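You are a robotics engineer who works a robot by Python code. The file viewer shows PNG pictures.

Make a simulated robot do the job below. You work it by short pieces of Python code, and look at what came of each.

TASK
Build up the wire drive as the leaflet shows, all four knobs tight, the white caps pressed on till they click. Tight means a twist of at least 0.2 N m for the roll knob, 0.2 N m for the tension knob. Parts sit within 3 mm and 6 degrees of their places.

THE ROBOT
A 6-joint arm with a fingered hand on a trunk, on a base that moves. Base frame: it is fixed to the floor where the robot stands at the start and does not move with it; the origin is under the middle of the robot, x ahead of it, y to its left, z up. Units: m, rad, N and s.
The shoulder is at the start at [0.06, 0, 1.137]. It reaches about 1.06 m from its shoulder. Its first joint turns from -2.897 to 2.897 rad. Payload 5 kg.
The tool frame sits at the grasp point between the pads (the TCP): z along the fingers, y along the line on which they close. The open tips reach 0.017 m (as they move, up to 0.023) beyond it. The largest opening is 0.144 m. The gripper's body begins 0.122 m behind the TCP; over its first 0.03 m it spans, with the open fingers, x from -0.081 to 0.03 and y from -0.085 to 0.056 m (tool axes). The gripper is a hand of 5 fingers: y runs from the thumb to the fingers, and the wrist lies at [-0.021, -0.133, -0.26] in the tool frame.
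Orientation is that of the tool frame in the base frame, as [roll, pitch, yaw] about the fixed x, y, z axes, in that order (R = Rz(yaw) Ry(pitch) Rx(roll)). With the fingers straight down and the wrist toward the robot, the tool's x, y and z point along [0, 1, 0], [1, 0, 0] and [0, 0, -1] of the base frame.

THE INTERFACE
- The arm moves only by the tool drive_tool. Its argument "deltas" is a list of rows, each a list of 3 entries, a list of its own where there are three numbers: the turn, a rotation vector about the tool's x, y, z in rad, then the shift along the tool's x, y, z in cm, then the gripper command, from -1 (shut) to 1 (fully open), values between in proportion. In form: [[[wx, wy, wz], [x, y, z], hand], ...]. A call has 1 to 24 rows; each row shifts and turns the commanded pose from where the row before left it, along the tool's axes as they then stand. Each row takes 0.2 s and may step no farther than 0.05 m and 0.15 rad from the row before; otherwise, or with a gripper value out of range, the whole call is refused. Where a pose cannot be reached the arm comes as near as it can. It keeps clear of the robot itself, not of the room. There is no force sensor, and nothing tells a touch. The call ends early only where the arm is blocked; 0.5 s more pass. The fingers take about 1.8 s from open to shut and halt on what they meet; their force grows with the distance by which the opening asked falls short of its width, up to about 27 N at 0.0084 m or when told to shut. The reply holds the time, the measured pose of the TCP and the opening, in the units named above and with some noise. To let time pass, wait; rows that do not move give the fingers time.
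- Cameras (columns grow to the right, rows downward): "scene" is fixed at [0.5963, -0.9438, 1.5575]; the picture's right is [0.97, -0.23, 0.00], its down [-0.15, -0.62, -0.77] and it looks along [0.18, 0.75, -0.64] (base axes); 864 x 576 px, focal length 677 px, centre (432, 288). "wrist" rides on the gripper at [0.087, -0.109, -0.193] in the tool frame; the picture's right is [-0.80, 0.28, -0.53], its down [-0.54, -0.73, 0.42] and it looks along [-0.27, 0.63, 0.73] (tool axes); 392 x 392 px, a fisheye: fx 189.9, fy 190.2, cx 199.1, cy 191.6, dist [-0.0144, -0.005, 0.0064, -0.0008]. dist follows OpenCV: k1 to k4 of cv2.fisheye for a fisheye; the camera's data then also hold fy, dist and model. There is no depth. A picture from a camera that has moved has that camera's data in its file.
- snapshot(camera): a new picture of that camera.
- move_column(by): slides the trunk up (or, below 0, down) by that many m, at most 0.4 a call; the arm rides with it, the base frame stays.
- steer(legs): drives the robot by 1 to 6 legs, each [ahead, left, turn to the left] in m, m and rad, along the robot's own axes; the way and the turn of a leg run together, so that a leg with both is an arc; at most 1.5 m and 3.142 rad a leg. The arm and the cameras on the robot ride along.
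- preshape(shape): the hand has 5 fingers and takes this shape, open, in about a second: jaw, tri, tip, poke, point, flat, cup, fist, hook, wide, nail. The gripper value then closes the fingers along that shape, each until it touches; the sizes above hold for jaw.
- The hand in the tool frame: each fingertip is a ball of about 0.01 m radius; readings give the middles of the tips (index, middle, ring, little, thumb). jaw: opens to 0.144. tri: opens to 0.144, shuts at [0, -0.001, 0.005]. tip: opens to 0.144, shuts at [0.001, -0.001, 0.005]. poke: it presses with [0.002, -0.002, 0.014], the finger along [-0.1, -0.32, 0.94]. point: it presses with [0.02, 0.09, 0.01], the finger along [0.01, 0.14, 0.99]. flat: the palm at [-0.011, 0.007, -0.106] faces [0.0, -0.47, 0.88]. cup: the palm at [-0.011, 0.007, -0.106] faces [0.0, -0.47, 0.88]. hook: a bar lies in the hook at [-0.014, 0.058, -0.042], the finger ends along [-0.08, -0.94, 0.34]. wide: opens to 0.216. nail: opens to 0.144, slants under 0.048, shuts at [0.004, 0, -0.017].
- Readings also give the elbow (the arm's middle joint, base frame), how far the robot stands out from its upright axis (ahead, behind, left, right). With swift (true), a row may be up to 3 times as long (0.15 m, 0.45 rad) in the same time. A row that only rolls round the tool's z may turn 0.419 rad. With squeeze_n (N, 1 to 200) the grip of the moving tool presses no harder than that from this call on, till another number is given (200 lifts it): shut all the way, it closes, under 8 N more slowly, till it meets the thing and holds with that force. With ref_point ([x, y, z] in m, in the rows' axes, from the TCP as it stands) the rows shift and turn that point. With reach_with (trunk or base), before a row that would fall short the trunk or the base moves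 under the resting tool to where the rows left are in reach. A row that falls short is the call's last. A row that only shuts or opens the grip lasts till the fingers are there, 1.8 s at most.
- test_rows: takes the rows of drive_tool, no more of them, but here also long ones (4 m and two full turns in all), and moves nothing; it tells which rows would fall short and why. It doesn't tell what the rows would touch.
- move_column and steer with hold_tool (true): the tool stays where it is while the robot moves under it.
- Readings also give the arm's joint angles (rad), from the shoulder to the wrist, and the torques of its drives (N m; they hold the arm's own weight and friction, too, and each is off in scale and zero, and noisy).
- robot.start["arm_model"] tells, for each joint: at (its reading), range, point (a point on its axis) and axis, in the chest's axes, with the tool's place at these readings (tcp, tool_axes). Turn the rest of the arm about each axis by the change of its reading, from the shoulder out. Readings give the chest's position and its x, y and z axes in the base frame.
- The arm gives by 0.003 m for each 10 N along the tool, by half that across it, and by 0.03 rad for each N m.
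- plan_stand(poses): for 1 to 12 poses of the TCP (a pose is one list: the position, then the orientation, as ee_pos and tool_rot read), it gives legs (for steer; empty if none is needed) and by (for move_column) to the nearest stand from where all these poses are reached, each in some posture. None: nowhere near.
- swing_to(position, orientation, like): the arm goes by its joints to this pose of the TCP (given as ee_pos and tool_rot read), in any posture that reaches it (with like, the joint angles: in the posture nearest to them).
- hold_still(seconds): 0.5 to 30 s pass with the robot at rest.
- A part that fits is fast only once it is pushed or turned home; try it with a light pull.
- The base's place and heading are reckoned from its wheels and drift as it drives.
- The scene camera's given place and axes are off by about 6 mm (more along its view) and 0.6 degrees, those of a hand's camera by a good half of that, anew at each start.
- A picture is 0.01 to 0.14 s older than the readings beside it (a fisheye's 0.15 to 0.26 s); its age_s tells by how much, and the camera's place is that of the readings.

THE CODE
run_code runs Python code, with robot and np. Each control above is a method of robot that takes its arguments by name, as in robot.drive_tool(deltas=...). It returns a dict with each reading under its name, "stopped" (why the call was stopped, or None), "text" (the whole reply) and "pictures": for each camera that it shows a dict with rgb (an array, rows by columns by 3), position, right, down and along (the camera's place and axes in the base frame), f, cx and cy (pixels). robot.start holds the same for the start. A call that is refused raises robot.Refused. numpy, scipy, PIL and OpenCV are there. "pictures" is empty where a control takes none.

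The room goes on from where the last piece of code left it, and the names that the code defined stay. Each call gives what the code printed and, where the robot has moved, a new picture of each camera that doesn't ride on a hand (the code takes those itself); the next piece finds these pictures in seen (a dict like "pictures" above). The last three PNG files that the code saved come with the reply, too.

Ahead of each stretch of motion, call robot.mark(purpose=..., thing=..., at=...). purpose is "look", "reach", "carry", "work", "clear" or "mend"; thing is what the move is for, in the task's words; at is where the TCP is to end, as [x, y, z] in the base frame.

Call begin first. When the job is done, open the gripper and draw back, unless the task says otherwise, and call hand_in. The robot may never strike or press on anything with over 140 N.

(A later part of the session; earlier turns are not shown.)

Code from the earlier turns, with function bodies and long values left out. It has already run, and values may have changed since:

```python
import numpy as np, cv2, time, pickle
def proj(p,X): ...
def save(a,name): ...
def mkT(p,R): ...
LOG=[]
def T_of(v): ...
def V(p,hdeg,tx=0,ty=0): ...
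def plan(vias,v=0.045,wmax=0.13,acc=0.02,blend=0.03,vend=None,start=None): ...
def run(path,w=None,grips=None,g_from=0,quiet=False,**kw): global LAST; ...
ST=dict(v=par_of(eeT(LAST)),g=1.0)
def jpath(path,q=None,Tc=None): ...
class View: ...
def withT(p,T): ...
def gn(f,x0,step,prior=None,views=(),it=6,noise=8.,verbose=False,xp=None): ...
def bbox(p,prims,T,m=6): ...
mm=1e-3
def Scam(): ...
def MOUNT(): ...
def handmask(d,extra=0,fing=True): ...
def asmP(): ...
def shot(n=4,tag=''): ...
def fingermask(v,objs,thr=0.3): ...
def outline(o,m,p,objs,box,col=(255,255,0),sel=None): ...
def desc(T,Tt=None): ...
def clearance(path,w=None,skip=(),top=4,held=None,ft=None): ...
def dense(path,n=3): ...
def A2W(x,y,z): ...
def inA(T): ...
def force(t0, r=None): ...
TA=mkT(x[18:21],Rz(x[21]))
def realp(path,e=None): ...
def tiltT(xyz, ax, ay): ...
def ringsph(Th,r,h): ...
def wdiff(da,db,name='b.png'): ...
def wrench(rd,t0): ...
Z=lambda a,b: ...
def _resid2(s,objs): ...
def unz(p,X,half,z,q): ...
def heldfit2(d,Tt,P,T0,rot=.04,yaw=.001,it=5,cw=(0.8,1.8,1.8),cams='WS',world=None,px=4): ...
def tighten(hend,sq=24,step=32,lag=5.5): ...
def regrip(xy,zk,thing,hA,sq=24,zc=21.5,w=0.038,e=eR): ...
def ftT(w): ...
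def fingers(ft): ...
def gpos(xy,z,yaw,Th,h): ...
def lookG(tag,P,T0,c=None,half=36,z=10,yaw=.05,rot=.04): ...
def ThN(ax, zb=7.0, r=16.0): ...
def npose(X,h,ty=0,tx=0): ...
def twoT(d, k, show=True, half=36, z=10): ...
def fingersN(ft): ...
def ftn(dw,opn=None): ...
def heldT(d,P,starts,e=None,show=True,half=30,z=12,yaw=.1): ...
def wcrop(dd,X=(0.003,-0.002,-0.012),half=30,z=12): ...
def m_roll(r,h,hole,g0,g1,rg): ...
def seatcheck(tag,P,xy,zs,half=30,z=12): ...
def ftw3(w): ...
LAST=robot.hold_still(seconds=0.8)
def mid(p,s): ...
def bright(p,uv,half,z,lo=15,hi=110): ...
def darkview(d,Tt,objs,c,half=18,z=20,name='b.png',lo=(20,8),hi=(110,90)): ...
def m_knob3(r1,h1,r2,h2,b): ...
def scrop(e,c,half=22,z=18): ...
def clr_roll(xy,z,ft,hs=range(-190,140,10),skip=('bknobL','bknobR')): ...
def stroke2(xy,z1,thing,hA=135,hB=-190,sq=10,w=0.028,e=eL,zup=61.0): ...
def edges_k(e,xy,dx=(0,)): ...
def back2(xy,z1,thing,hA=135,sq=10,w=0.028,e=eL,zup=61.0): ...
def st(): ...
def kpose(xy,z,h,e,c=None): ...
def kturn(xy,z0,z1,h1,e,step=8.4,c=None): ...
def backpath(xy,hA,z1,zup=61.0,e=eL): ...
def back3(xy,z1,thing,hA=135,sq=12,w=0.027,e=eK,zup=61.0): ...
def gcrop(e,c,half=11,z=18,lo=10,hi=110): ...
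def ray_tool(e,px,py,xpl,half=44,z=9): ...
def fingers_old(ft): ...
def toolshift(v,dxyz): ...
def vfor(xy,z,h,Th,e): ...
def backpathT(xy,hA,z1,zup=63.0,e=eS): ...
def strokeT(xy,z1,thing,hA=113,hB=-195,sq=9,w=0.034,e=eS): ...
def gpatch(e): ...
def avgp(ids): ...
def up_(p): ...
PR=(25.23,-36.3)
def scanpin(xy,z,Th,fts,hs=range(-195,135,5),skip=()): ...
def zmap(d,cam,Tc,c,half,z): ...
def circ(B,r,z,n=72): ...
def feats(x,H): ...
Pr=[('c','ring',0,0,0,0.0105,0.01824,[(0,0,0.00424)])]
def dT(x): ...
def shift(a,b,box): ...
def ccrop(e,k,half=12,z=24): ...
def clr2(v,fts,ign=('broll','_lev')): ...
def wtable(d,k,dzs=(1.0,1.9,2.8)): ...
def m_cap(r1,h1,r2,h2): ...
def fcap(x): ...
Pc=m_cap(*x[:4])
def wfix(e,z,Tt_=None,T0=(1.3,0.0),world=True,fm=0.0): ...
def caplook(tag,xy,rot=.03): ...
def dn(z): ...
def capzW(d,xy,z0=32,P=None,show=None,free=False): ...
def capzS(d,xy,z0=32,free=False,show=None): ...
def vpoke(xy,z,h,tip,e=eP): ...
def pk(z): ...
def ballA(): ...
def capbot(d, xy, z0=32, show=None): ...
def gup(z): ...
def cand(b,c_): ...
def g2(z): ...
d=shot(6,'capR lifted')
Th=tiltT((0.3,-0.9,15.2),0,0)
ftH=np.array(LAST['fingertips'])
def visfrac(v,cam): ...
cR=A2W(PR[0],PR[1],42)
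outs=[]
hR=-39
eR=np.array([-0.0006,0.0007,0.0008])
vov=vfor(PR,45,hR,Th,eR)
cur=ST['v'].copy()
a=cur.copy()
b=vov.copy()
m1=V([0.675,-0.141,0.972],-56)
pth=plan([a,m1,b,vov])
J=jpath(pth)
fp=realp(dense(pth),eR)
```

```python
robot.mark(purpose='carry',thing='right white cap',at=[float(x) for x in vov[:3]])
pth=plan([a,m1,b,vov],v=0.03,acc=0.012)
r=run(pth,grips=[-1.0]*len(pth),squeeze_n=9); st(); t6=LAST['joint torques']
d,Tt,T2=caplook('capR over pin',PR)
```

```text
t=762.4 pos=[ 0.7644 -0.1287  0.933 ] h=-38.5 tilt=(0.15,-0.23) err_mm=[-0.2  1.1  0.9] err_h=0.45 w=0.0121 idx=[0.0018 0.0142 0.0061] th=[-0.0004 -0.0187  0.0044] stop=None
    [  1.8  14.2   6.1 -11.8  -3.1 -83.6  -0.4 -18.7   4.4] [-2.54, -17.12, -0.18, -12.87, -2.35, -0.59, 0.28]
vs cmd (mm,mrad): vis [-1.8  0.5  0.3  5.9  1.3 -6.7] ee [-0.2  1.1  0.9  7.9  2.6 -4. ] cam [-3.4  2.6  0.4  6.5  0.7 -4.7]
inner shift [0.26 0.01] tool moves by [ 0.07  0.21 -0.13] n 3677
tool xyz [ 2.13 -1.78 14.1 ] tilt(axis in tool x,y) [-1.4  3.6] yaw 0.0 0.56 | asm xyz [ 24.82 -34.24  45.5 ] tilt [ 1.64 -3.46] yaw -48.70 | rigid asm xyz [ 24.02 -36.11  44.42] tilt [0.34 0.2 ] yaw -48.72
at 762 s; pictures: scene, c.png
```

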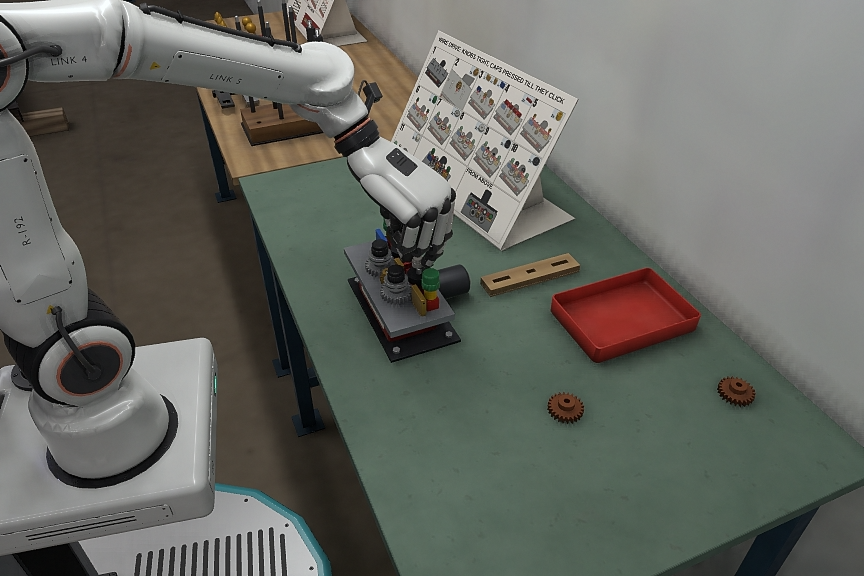

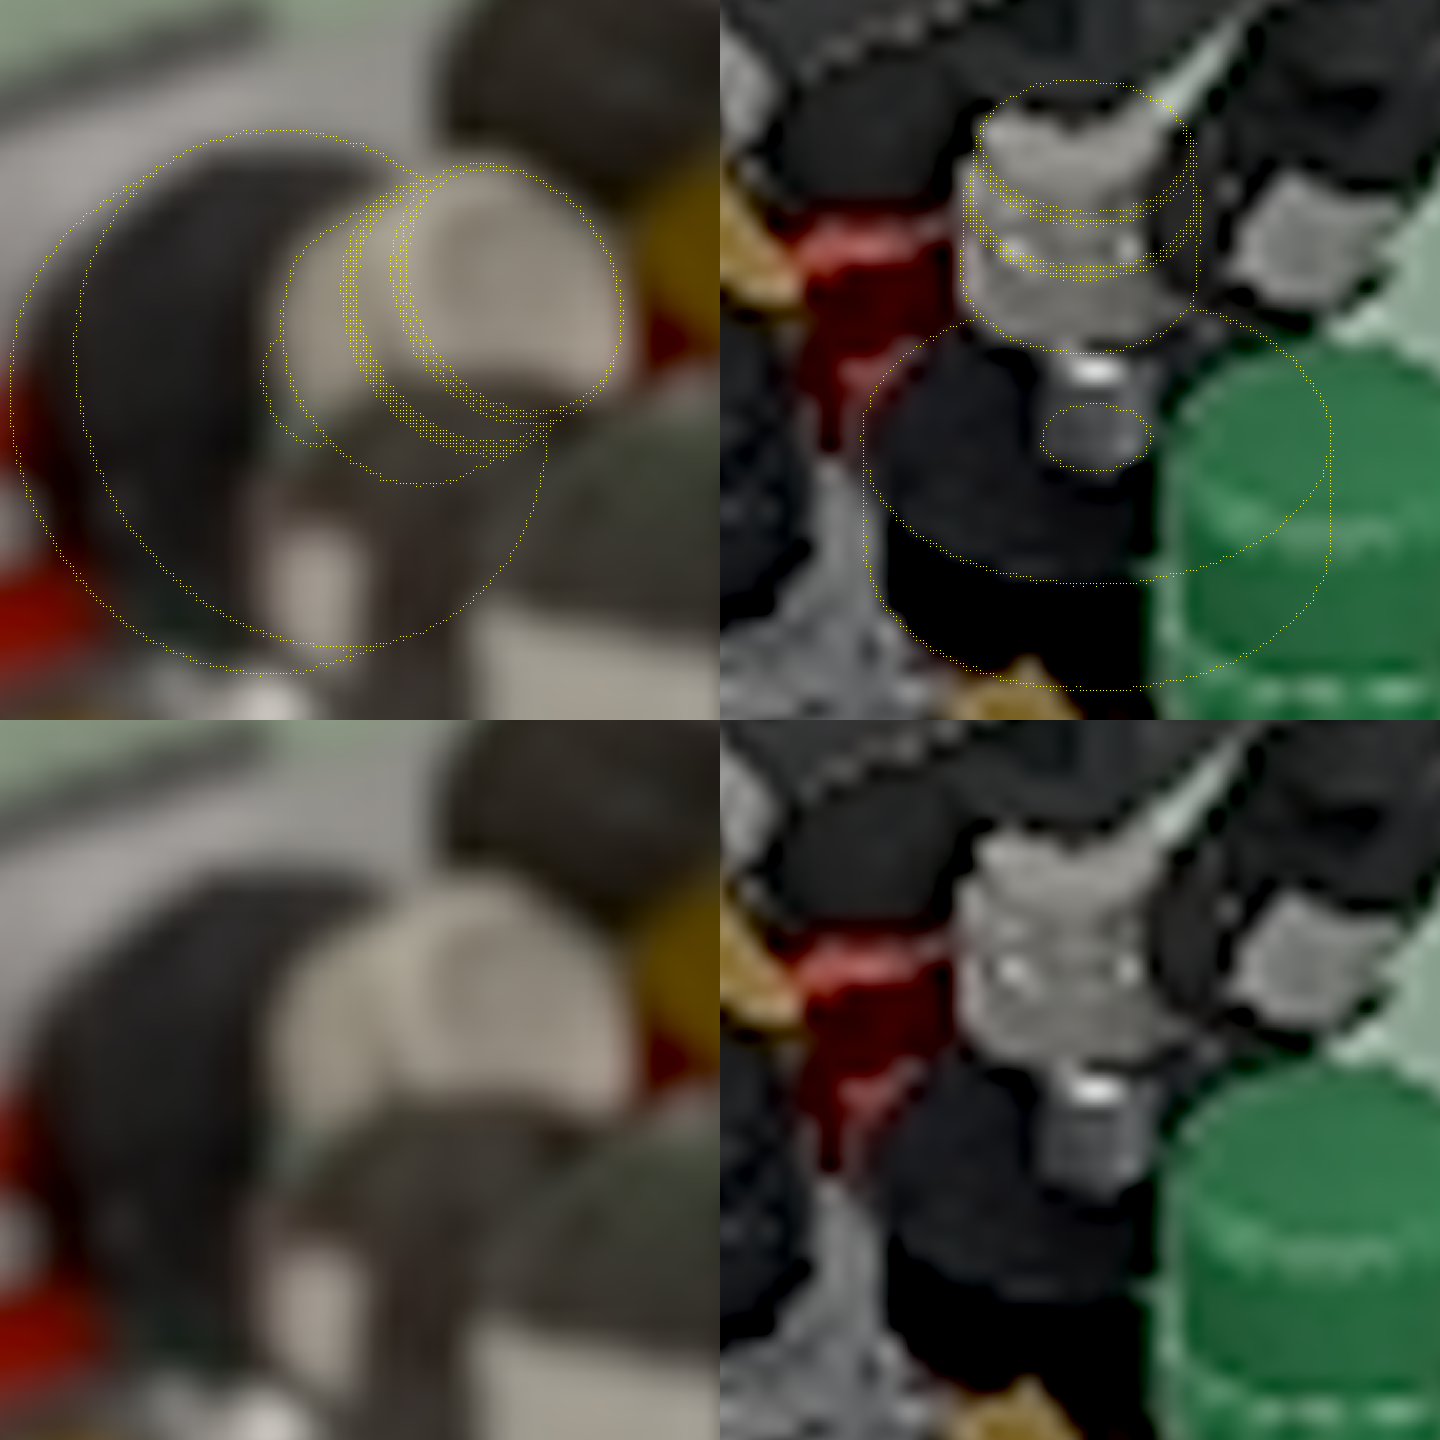

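```python
for rot in (0.004,0.015,0.06):
    for T0 in (Th,tiltT((1.5,-1.6,14.4),0,0)):
        T2,dz_,er,vs=heldfit2(d,Tt,Pc,T0,yaw=.001,rot=rot,it=7); print(rot,desc(T2),round(dz_,2),round(er,2),'|',inA(Tt@T2))
def fitW(d,P,T0,oth,px=4,sig=(.002,.002,1e-6)):
    Tca=d['asmfit']; T=lambda x:Tca@mkT(x,np.eye(3))@T0
    v=View(d['W'],bbox(withT(d['W'],np.eye(4)),P,T(np.zeros(3)),8),ss=5,mask=handmask(d,fing=False))
    v.wt*=fingermask(v,[(P,T(np.zeros(3)))]+oth,0.15); v.near([(P,T(np.zeros(3)))],px)
    x,Cv,e=gn(lambda x:v.resid([(P,T(x))]+oth),np.zeros(3),[4e-4]*3,list(sig),[v],it=7,xp=np.zeros(3)); return np.round(x*1000,2),round(e,2),v
C=np.linalg.inv(MOUNT()); A_=[q for q in asmP() if not q[1].startswith('brollR')]
res=fitW(d,Pr,mkT([PR[0]*mm,PR[1]*mm,0.0206],np.eye(3)),[(fingers(d['rd']['fingertips']),C),(Pc,C@T2),(A_,d['asmfit'])]); print('roller W',res[:2])
save(np.hstack([wcrop(e,X=(0.003,0,0.008),half=24,z=14)[:672,:672] for e in (LOG[-2],d)]),'c.png')
```

```text
0.004 tool xyz [ 1.65 -1.14 14.33] tilt(axis in tool x,y) [0.1 0.1] yaw -0.0 0.09 3.16 | asm xyz [ 24.88 -35.04  45.28] tilt [0.48 0.14] yaw -48.72
0.004 tool xyz [ 2.42 -1.71 14.03] tilt(axis in tool x,y) [-0.   0.1] yaw 0.0 1.02 3.27 | asm xyz [ 25.08 -34.1   45.58] tilt [0.38 0.13] yaw -48.72
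0.015 tool xyz [ 2.44 -2.07 13.65] tilt(axis in tool x,y) [-0.7  2.3] yaw 0.0 1.22 3.08 | asm xyz [ 24.86 -33.81  45.95] tilt [ 1.3  -1.99] yaw -48.72
0.015 tool xyz [ 1.56 -1.4  14.2 ] tilt(axis in tool x,y) [0.3 2.3] yaw -0.0 0.09 3.4 | asm xyz [ 24.64 -34.9   45.41] tilt [ 2.09 -1.32] yaw -48.74
0.06 tool xyz [ 2.44 -2.59 13.82] tilt(axis in tool x,y) [-0.5  8.5] yaw 0.0 1.11 3.01 | asm xyz [ 24.52 -33.42  45.79] tilt [ 5.57 -6.51] yaw -48.73
0.06 tool xyz [ 1.99 -1.91 14.16] tilt(axis in tool x,y) [-0.6  5.4] yaw 0.0 0.43 3.17 | asm xyz [ 24.62 -34.23  45.45] tilt [ 3.45 -4.24] yaw -48.72
roller W (array([-0.73,  0.69, -0.  ]), 3.3)
at 762 s; pictures: c.png
```

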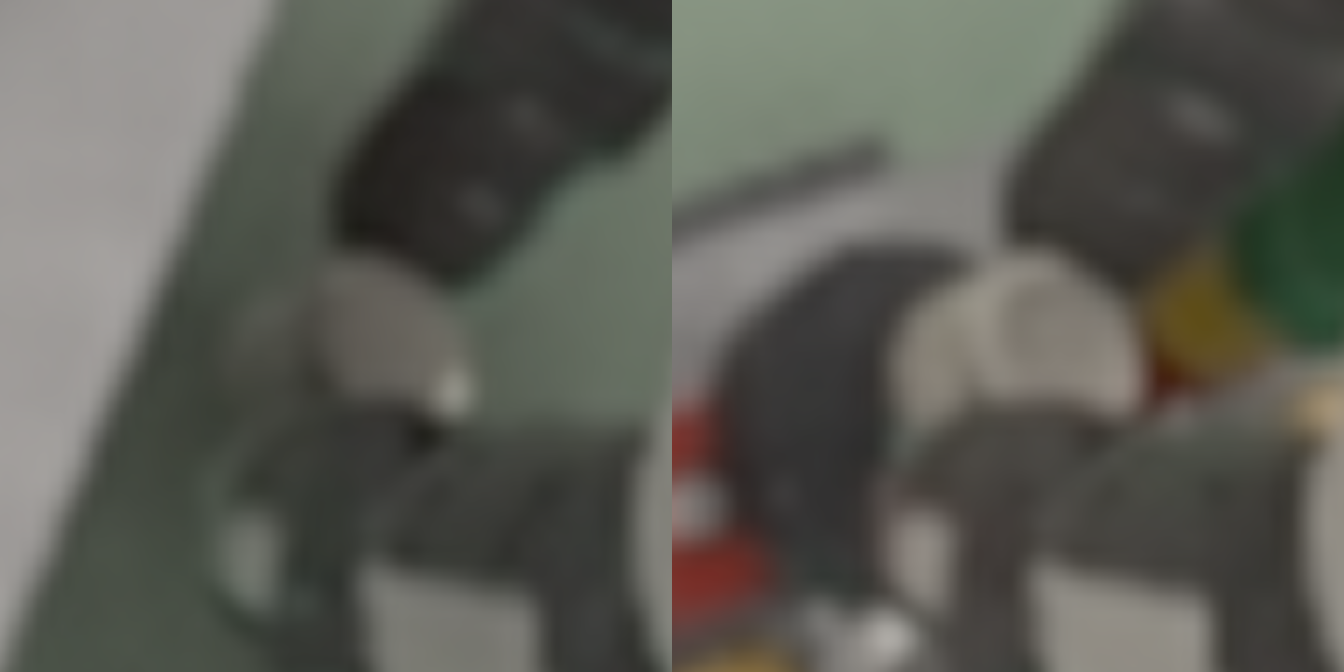

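```python
Th=tiltT((1.6,-1.1,14.4),0,0)
v2=ST['v'].copy(); v2[:3]+=TA[:3,:3]@np.array([0.3,-1.3,-4.4])*mm
robot.mark(purpose='carry',thing='right white cap',at=[float(x) for x in v2[:3]])
r=run([(ST['v']+v2)/2,v2,v2],grips=[-1.0]*3,squeeze_n=9); st(); print(force(t6))
d,Tt,T2=caplook('capR at pin',PR,rot=.005)
A_=[q for q in asmP() if not q[1].startswith('brollR')]
res=fitW(d,Pr,mkT([PR[0]*mm,PR[1]*mm,0.0206],np.eye(3)),[(fingers(d['rd']['fingertips']),C),(Pc,C@T2),(A_,d['asmfit'])]); print('roller W',res[:2])
```

```text
t=763.0 pos=[ 0.7647 -0.1292  0.9276] h=-38.8 tilt=(0.09,-0.23) err_mm=[-0.4  1.8 -0.1] err_h=0.22 w=0.0121 idx=[0.0018 0.0142 0.0061] th=[-0.0004 -0.0187  0.0044] stop=None
    [  1.8  14.2   6.1 -11.8  -3.1 -83.6  -0.4 -18.7   4.4] [-2.41, -17.24, -0.08, -12.85, -2.34, -0.54, 0.3]
[ 0.2  0.1 -0.1]
vs cmd (mm,mrad): vis [-2.1  1.   1.2  5.6  0.2 -5.5] ee [-0.4  1.8 -0.1  3.9  1.6 -4. ] cam [-3.2  1.8  1.2  6.7  0.2 -4.7]
inner shift [ 0.1  -0.07] tool moves by [-0.04  0.1  -0.07] n 3708
tool xyz [ 2.12 -1.05 13.91] tilt(axis in tool x,y) [-0.4  0.2] yaw 0.0 0.69 | asm xyz [ 25.23 -35.68  42.24] tilt [ 0.14 -0.21] yaw -48.74 | rigid asm xyz [ 24.81 -35.99  41.75] tilt [0.24 0.2 ] yaw -48.74
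roller W (array([-0.65,  0.76,  0.  ]), 3.47)
at 763 s; pictures: scene, c.png
```

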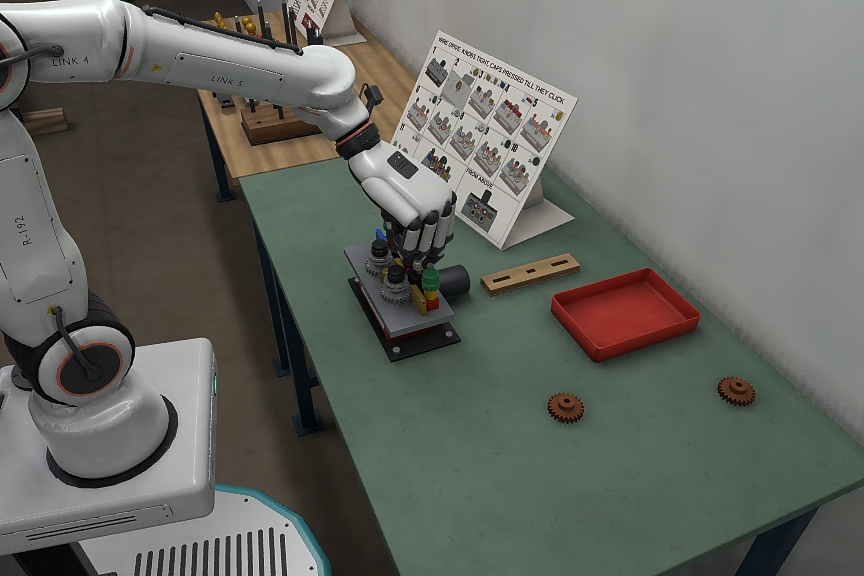

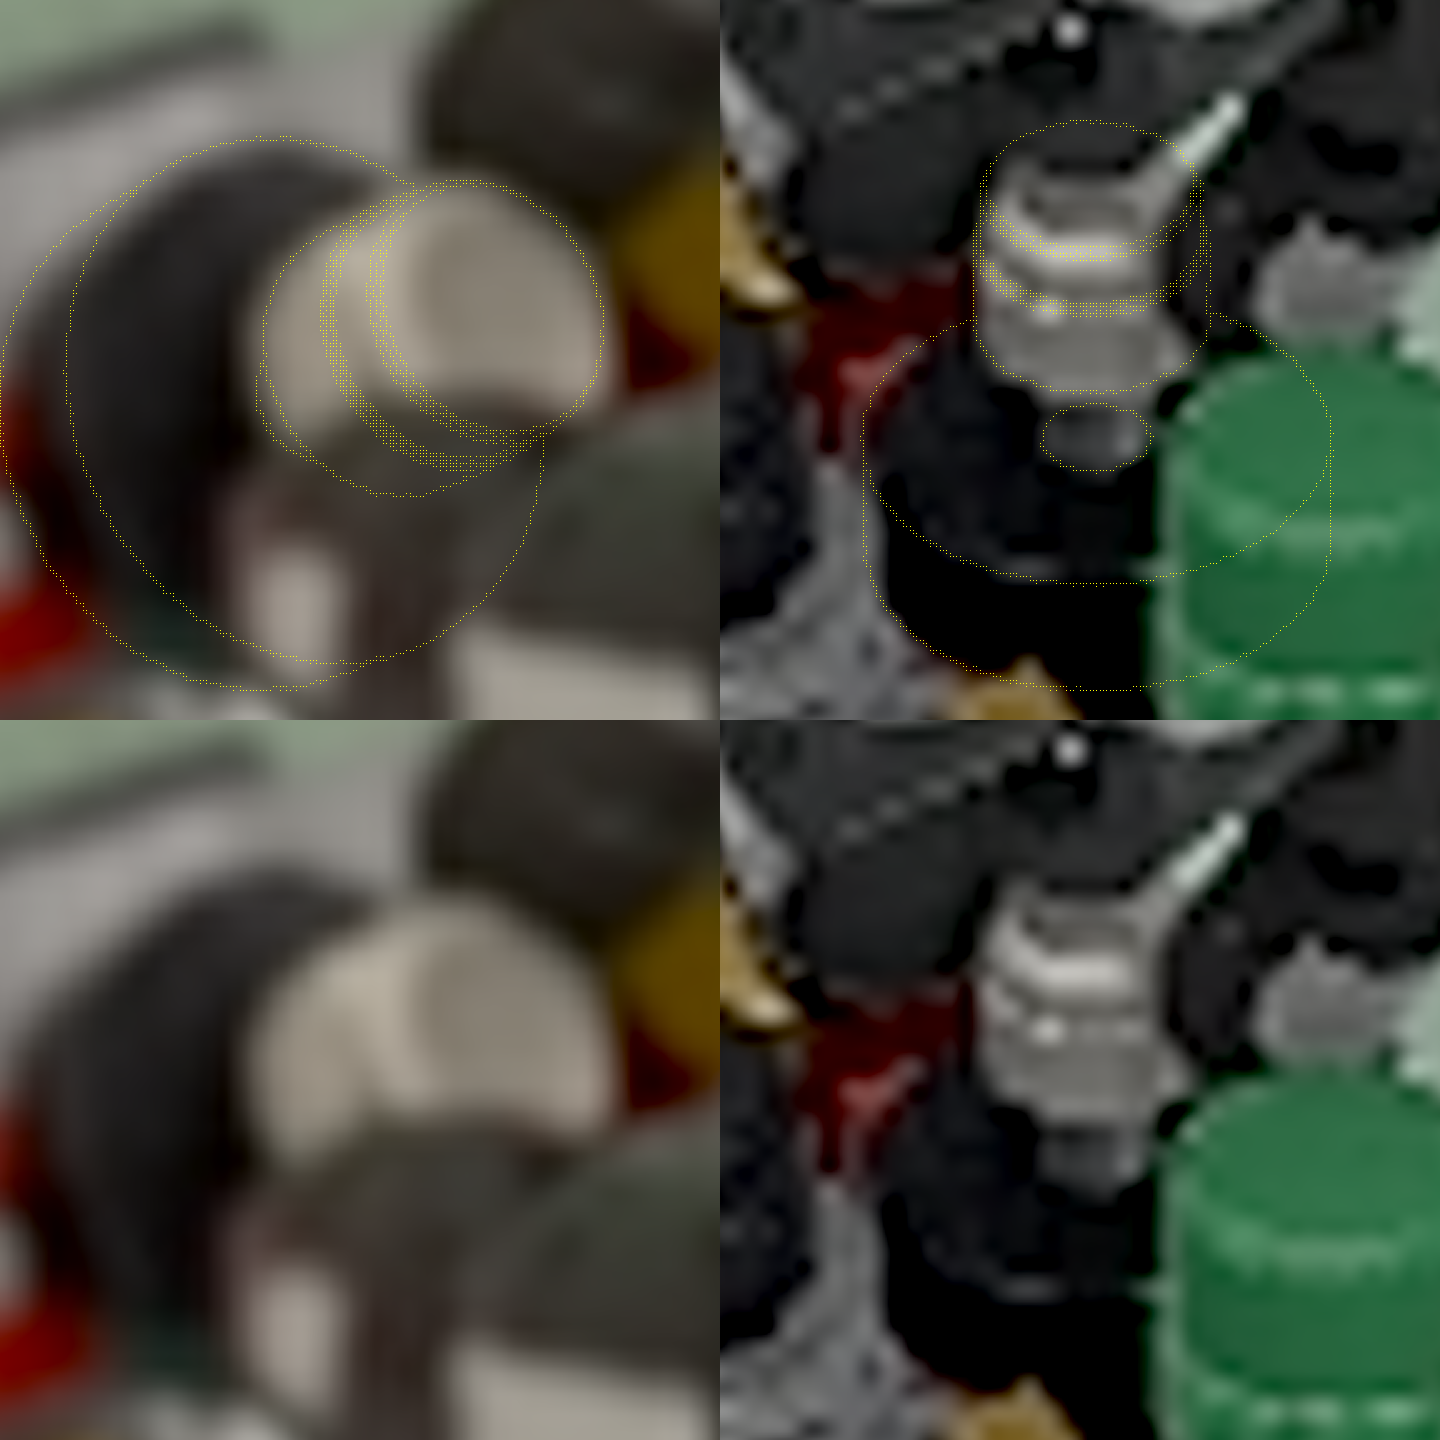

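```python
vR=v2.copy(); vR[:3]+=TA[:3,:3]@np.array([0.1,-0.2,-5.8])*mm
def dr(z): x=vR.copy(); x[2]-=z*mm; return x
robot.mark(purpose='carry',thing='right white cap',at=[float(x) for x in vR[:3]])
r=run([dr(-4),dr(-2),dr(0),dr(0)],grips=[-1.0]*4,squeeze_n=9); st(); print(force(t6))
d,Tt,T2=caplook('capR on pin',PR,rot=.015)
```

```text
t=763.9 pos=[ 0.764  -0.1304  0.9246] h=-38.8 tilt=(0.03,-0.23) err_mm=[-1.2  0.8  2.7] err_h=0.22 w=0.0121 idx=[0.0018 0.0142 0.0061] th=[-0.0004 -0.0187  0.0044] stop=None
    [  1.8  14.2   6.1 -11.8  -3.1 -83.6  -0.4 -18.7   4.4] [-2.84, -17.49, -0.25, -12.75, -2.3, -0.52, 0.3]
[ 0.6 -0.2 -0.5]
vs cmd (mm,mrad): vis [-1.2 -0.   1.9  5.5  2.1 -5.2] ee [-1.2  0.8  2.7  3.9  0.6 -4. ] cam [-2.2  1.1  1.7  7.9 -1.9 -4.1]
inner shift [0.3  0.12] tool moves by [ 0.2   0.23 -0.12] n 2947
tool xyz [ 1.41 -1.27 14.71] tilt(axis in tool x,y) [-2.3  0.2] yaw 0.0 -0.12 | asm xyz [ 25.68 -37.21  36.28] tilt [-1.29 -1.51] yaw -48.74 | rigid asm xyz [ 25.94 -37.22  36.58] tilt [0.3  0.11] yaw -48.74
at 764 s; pictures: scene, c.png
```

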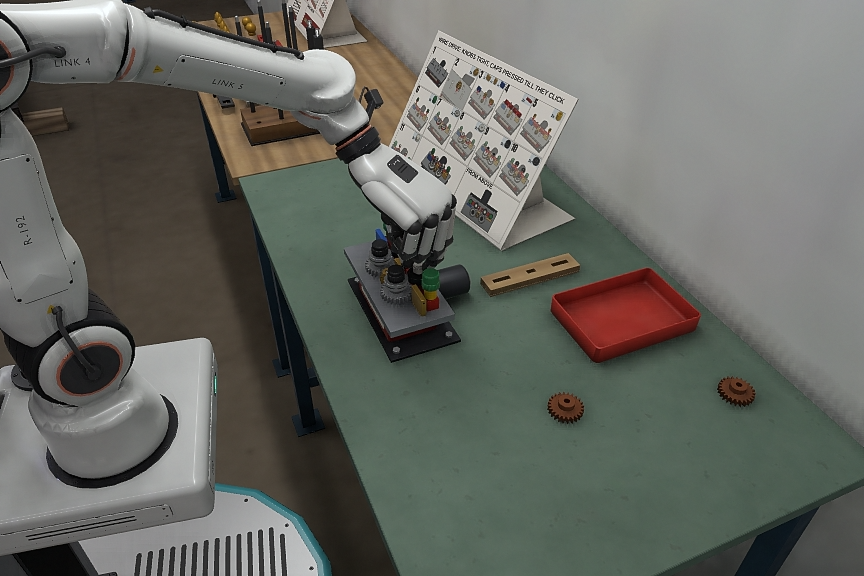

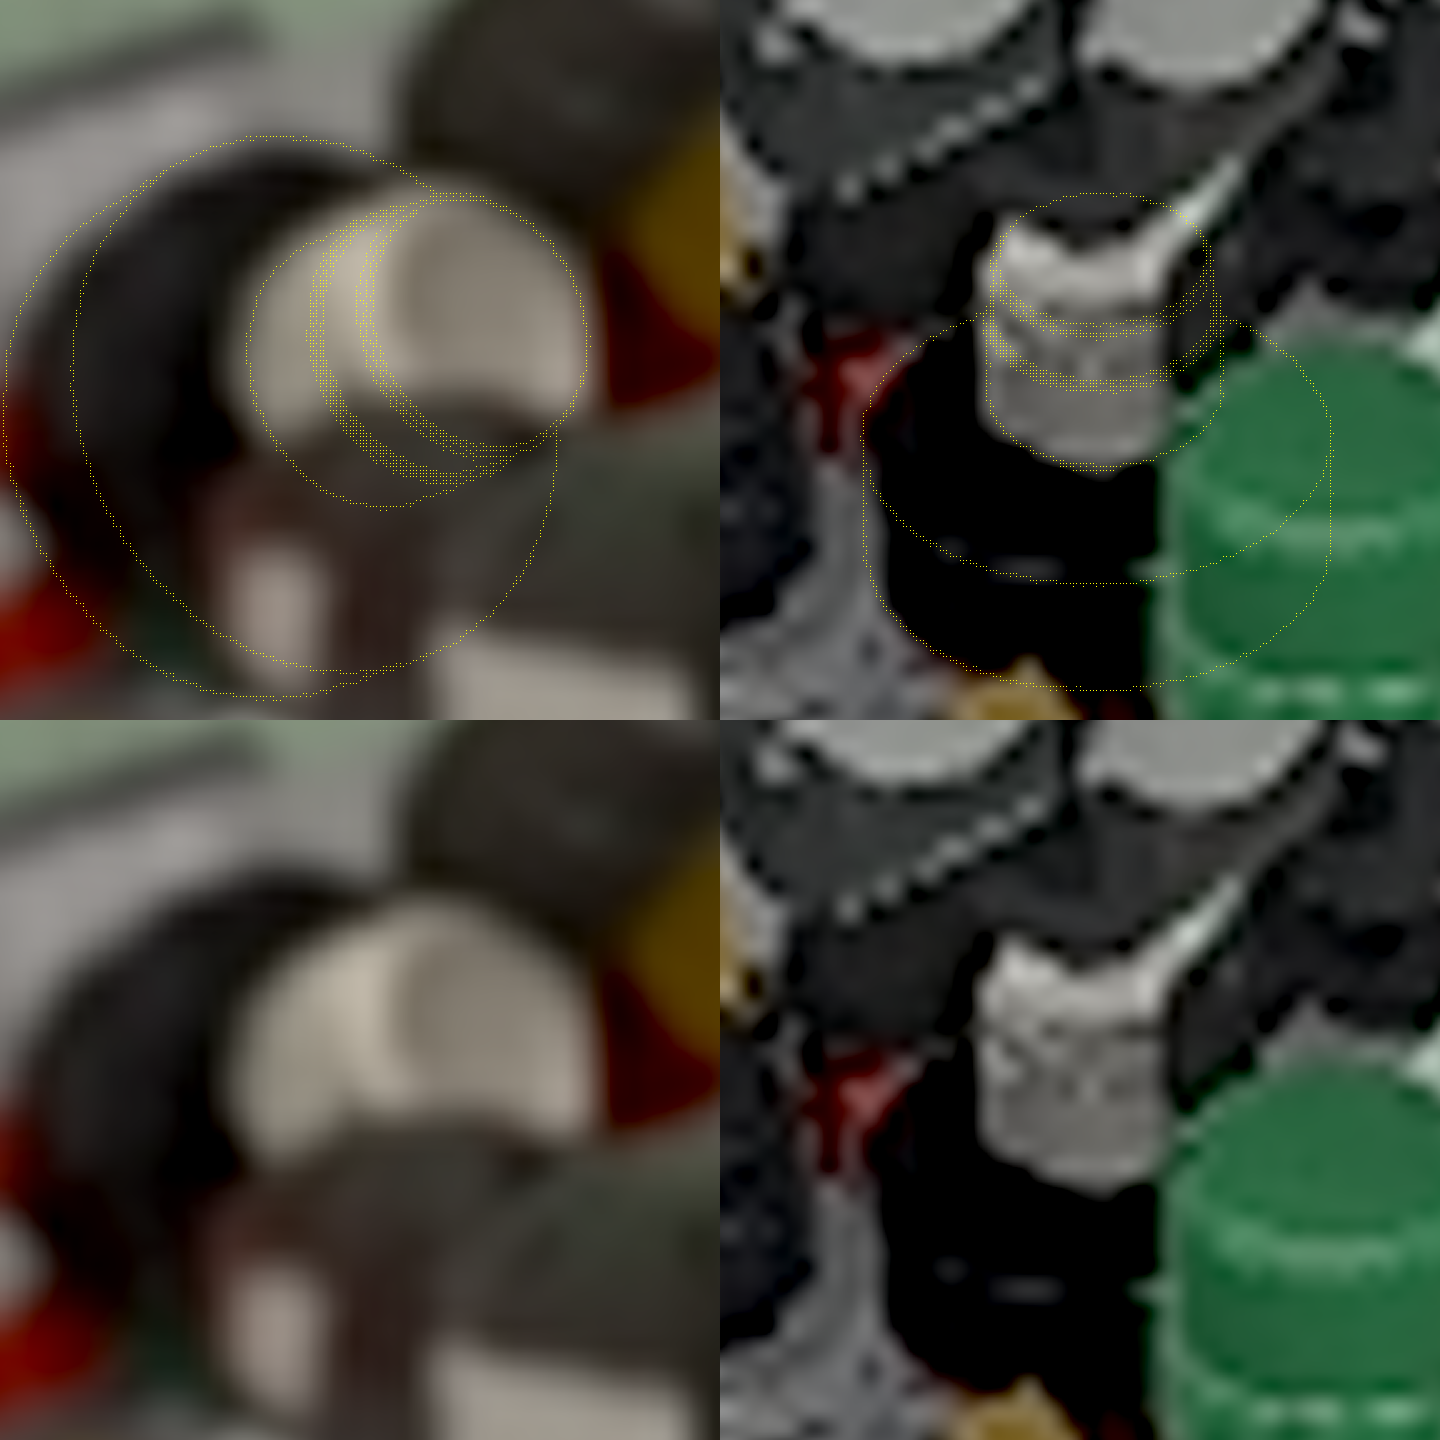

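```python
robot.mark(purpose='work',thing='right white cap',at=[float(x) for x in dr(3.5)[:3]])
print('on pin',capbot(d,PR,36))
PRS=[d]
r=run([dr(0.5),dr(2.5),dr(4.5),dr(6)],grips=[-1.0]*4,squeeze_n=27); st(); print(force(t6))
d=shot(6,'capR press 1'); PRS.append(d); print(capbot(d,PR,33))
save(np.vstack([np.hstack([scrop(e,cR,half=16,z=18)[:576,:576] for e in PRS]),np.hstack([wcrop(e,X=(0.003,0,0.008),half=24,z=12)[:576,:576] for e in PRS])]),'c.png')
```

```text
on pin (array([36.05, -0.18]), 2.33)
t=764.9 pos=[ 0.7652 -0.1311  0.9197] h=-38.8 tilt=(0.03,-0.11) err_mm=[-0.   0.1  3.8] err_h=0.22 w=0.0109 idx=[0.0039 0.0135 0.0057] th=[-0.0001 -0.0165  0.0035] stop=None
    [  3.9  13.5   5.7 -11.6  -3.8 -83.7  -0.1 -16.5   3.5] [-2.93, -13.8, -0.24, -11.32, -1.8, -1.03, 0.39]
[-3.  -1.7  7.1]
(array([32.8 ,  0.35]), 2.03)
at 765 s; pictures: scene, c.png
```

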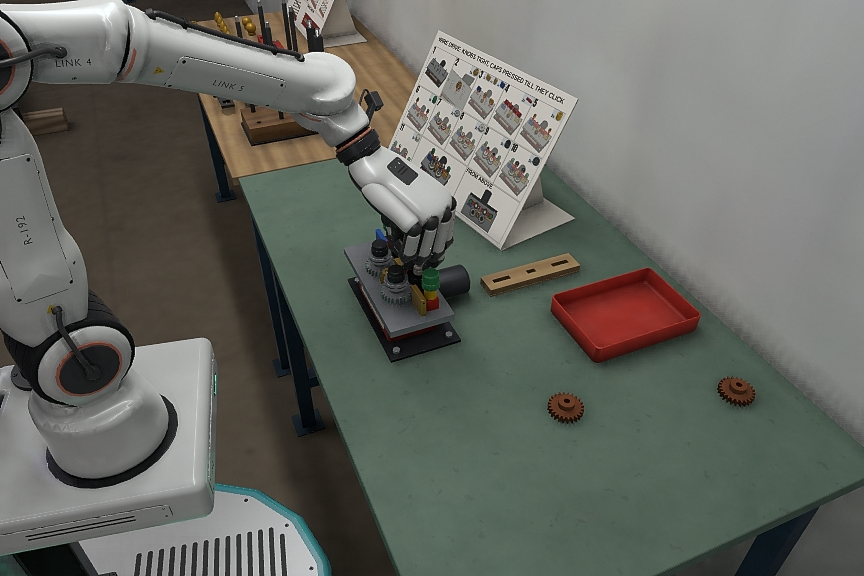

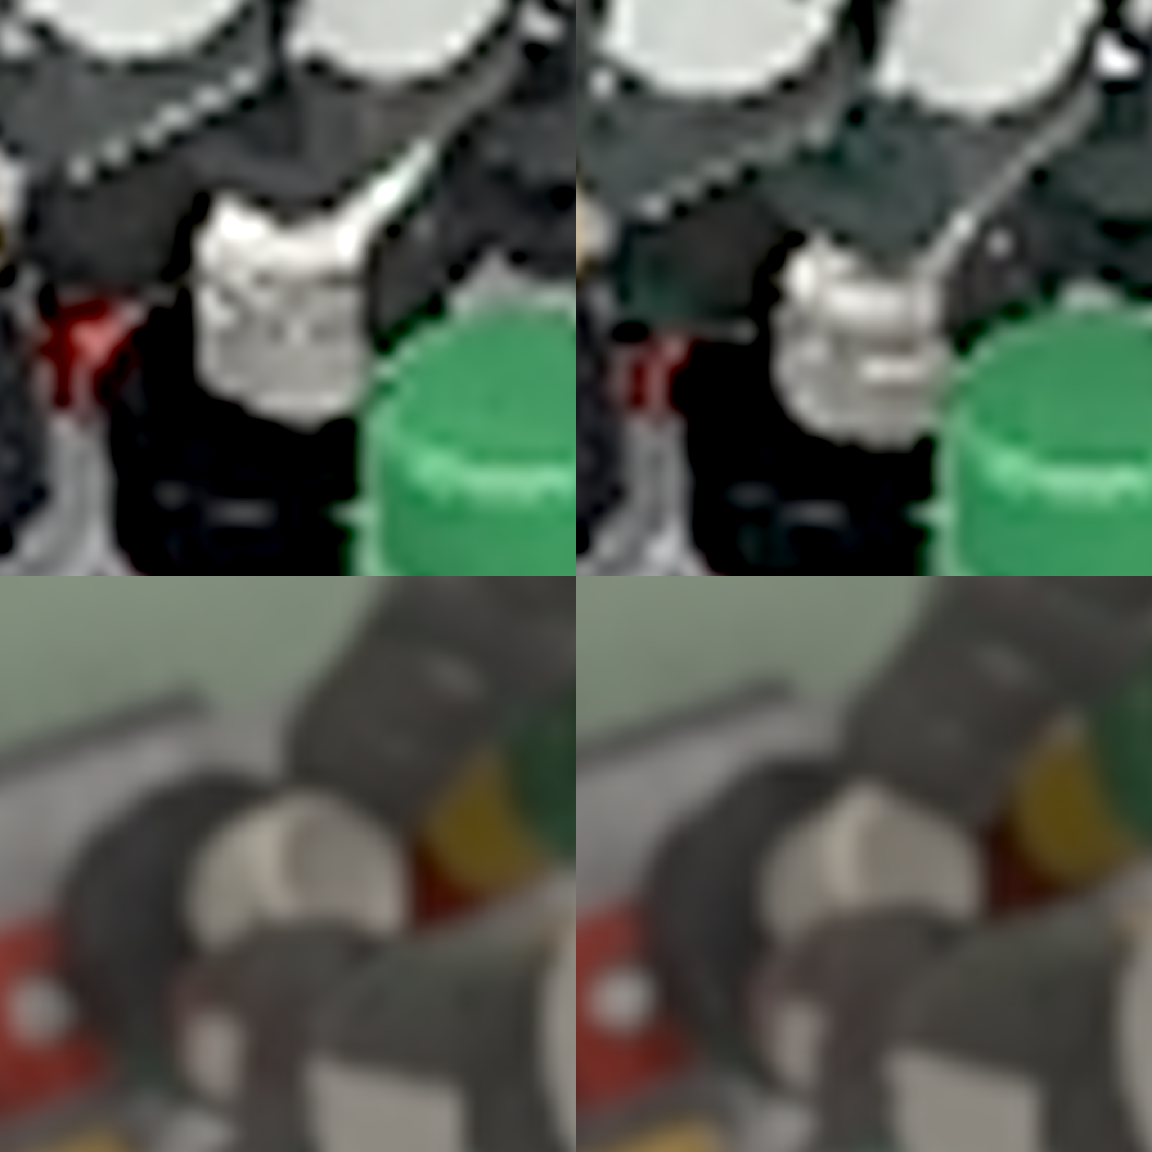

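```python
ts=lambda z:toolshift(dr(z),[-1.0,-0.3,0])
r=run([ts(8.5),ts(11)],grips=[-1.0]*2,squeeze_n=27); st(); print(force(t6))
d=shot(6,'capR press 2'); PRS.append(d); print(capbot(d,PR,33))
save(np.vstack([np.hstack([scrop(e,cR,half=16,z=18)[:576,:576] for e in PRS]),np.hstack([wcrop(e,X=(0.003,0,0.008),half=24,z=12)[:576,:576] for e in PRS])]),'c.png')
```

```text
t=765.5 pos=[ 0.7653 -0.1311  0.9192] h=-38.7 tilt=(-0.15,0.11) err_mm=[1.  0.7 8.3] err_h=0.28 w=0.0109 idx=[0.0039 0.0135 0.0057] th=[-0.0001 -0.0165  0.0035] stop=None
    [  3.9  13.5   5.7 -11.6  -3.8 -83.7  -0.1 -16.5   3.5] [-2.1, -10.13, -0.26, -8.08, -1.29, -0.7, 0.29]
[-3.9 -0.5 14.7]
(array([32.73,  0.48]), 2.28)
at 766 s; pictures: scene, c.png
```

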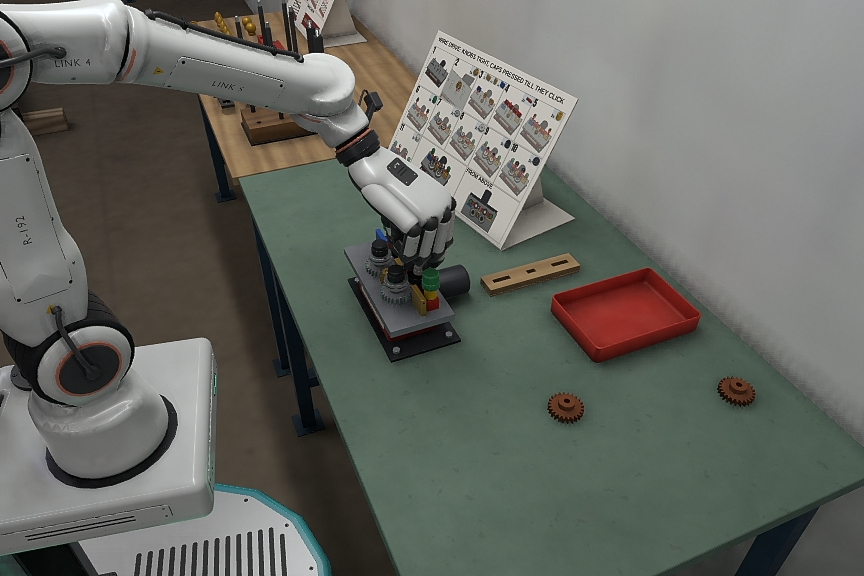

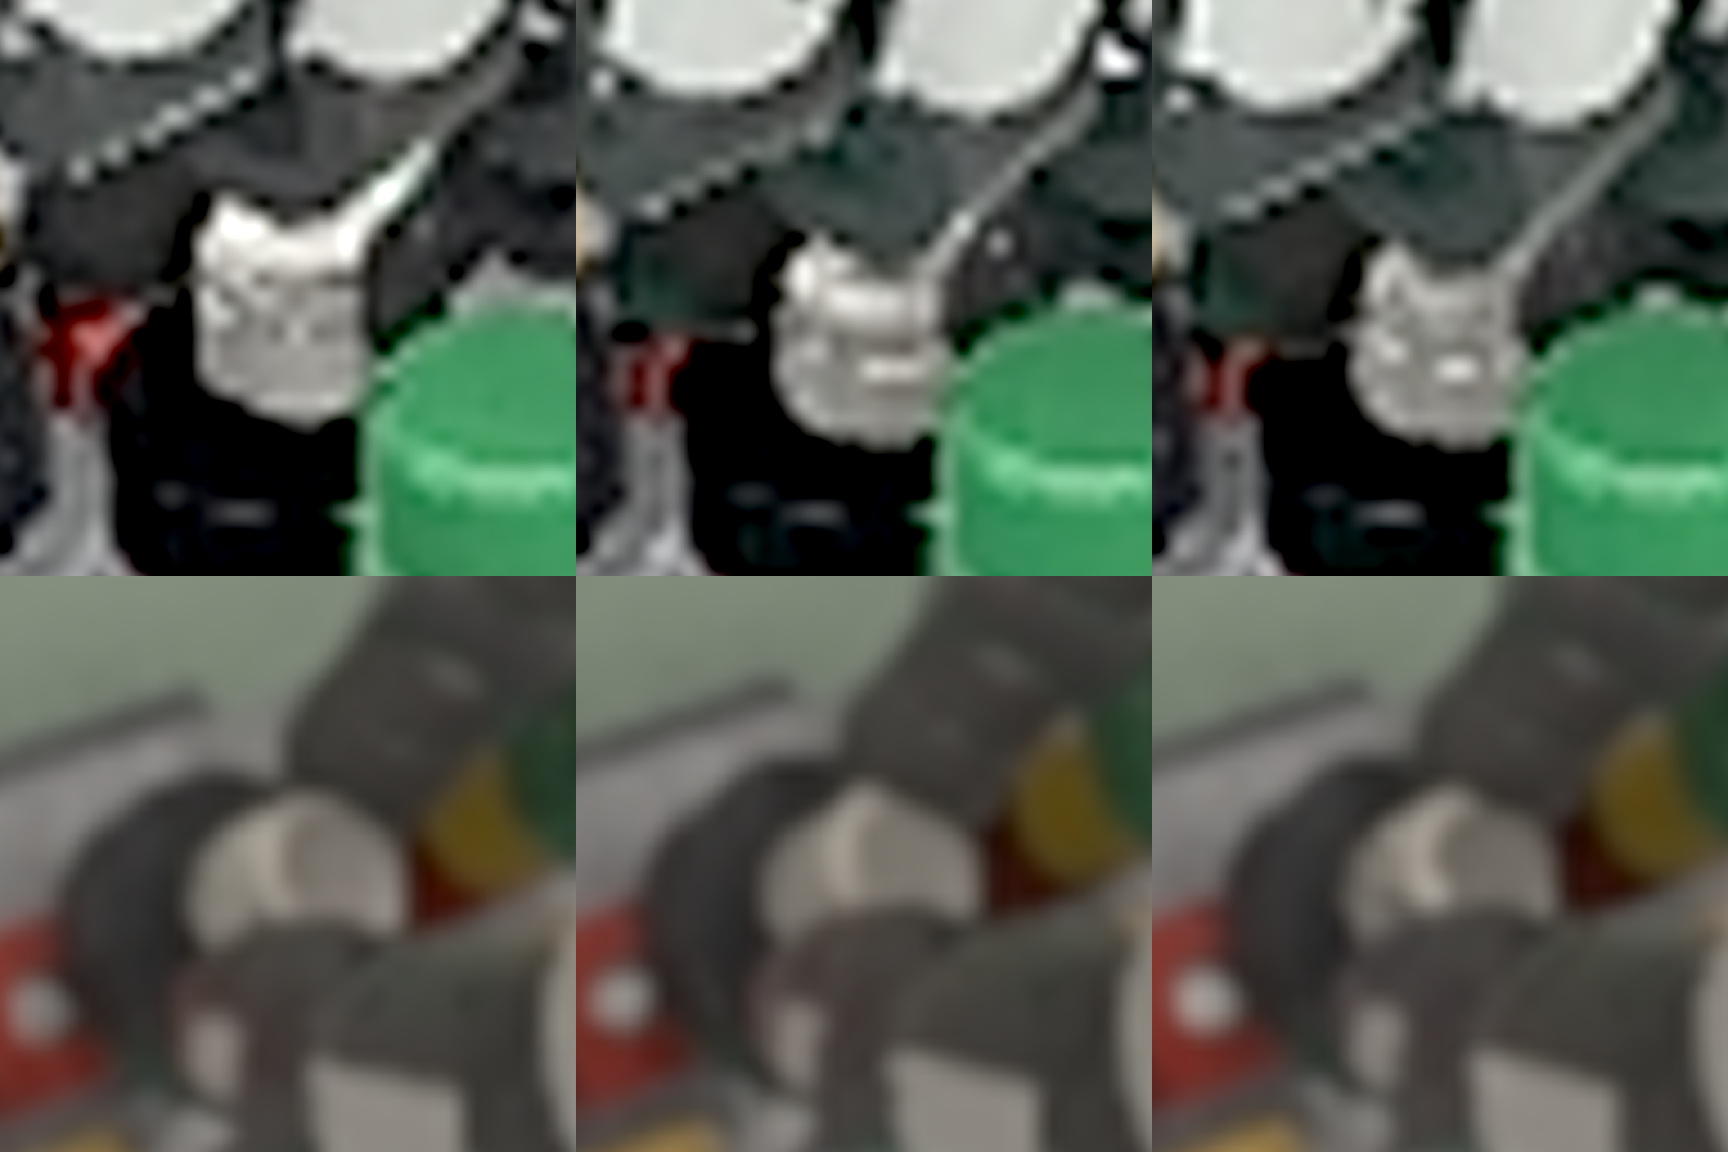

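```python
r=run([toolshift(ts(13.5),[-0.3,-0.5,0])]*2,grips=[-1.0]*2,squeeze_n=27); st(); print(force(t6))
d=shot(4,'capR press 3'); print(capbot(d,PR,33))
r=run([ts(8),ts(4),ts(4)],grips=[-1.0]*3,squeeze_n=9); st(); print(force(t6)); t7=LAST['joint torques']
dG=shot(5,'capR eased'); print(capbot(dG,PR,33))
r=run([ts(2),ts(0)],grips=[-1.0]*2,squeeze_n=9); st(); print(force(t6),force(t7))
d=shot(6,'capR pulled'); print(capbot(d,PR,33))
PRS=[PRS[-1],dG,d]
save(np.vstack([np.hstack([scrop(e,cR,half=16,z=18)[:576,:576] for e in PRS]),np.hstack([wcrop(e,X=(0.003,0,0.008),half=24,z=12)[:576,:576] for e in PRS])]),'c.png')
```

```text
t=766.1 pos=[ 0.7654 -0.1298  0.9192] h=-38.5 tilt=(-0.26,0.40) err_mm=[ 1.6  1.9 10.8] err_h=0.51 w=0.0113 idx=[0.0016 0.0132 0.0051] th=[-0.0006 -0.0178  0.0045] stop=None
    [  1.6  13.2   5.1 -11.6  -3.8 -83.7  -0.6 -17.8   4.5] [-2.28, -8.07, -0.19, -5.16, -0.45, 0.4, -0.02]
[ 0.9  0.6 17.6]
(array([32.63,  0.37]), 1.72)
t=767.2 pos=[ 0.7653 -0.1308  0.9196] h=-38.6 tilt=(-0.03,-0.17) err_mm=[1.  1.  1.7] err_h=0.39 w=0.0120 idx=[0.0008 0.0137 0.0063] th=[-0.0006 -0.0178  0.0045] stop=None
    [  0.8  13.7   6.3 -11.8  -2.7 -84.2  -0.6 -17.8   4.5] [-1.94, -15.59, -0.32, -11.06, -1.78, 0.23, 0.14]
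[3.1 1.2 2.2]
(array([32.81,  0.12]), 2.01)
t=767.9 pos=[ 0.7642 -0.1296  0.9208] h=-38.6 tilt=(0.03,-0.29) err_mm=[-0.1  2.2 -1.1] err_h=0.39 w=0.0117 idx=[0.0024 0.0158 0.0057] th=[-0.0006 -0.0178  0.0045] stop=None
    [  2.4  15.8   5.7 -11.8  -2.7 -84.2  -0.6 -17.8   4.5] [-2.71, -18.94, -0.27, -13.48, -2.19, 0.25, 0.09]
[ 5.4  0.8 -5.2] [ 2.3 -0.4 -7.4]
(array([32.96, -0.1 ]), 2.89)
at 768 s; pictures: scene, c.png
```

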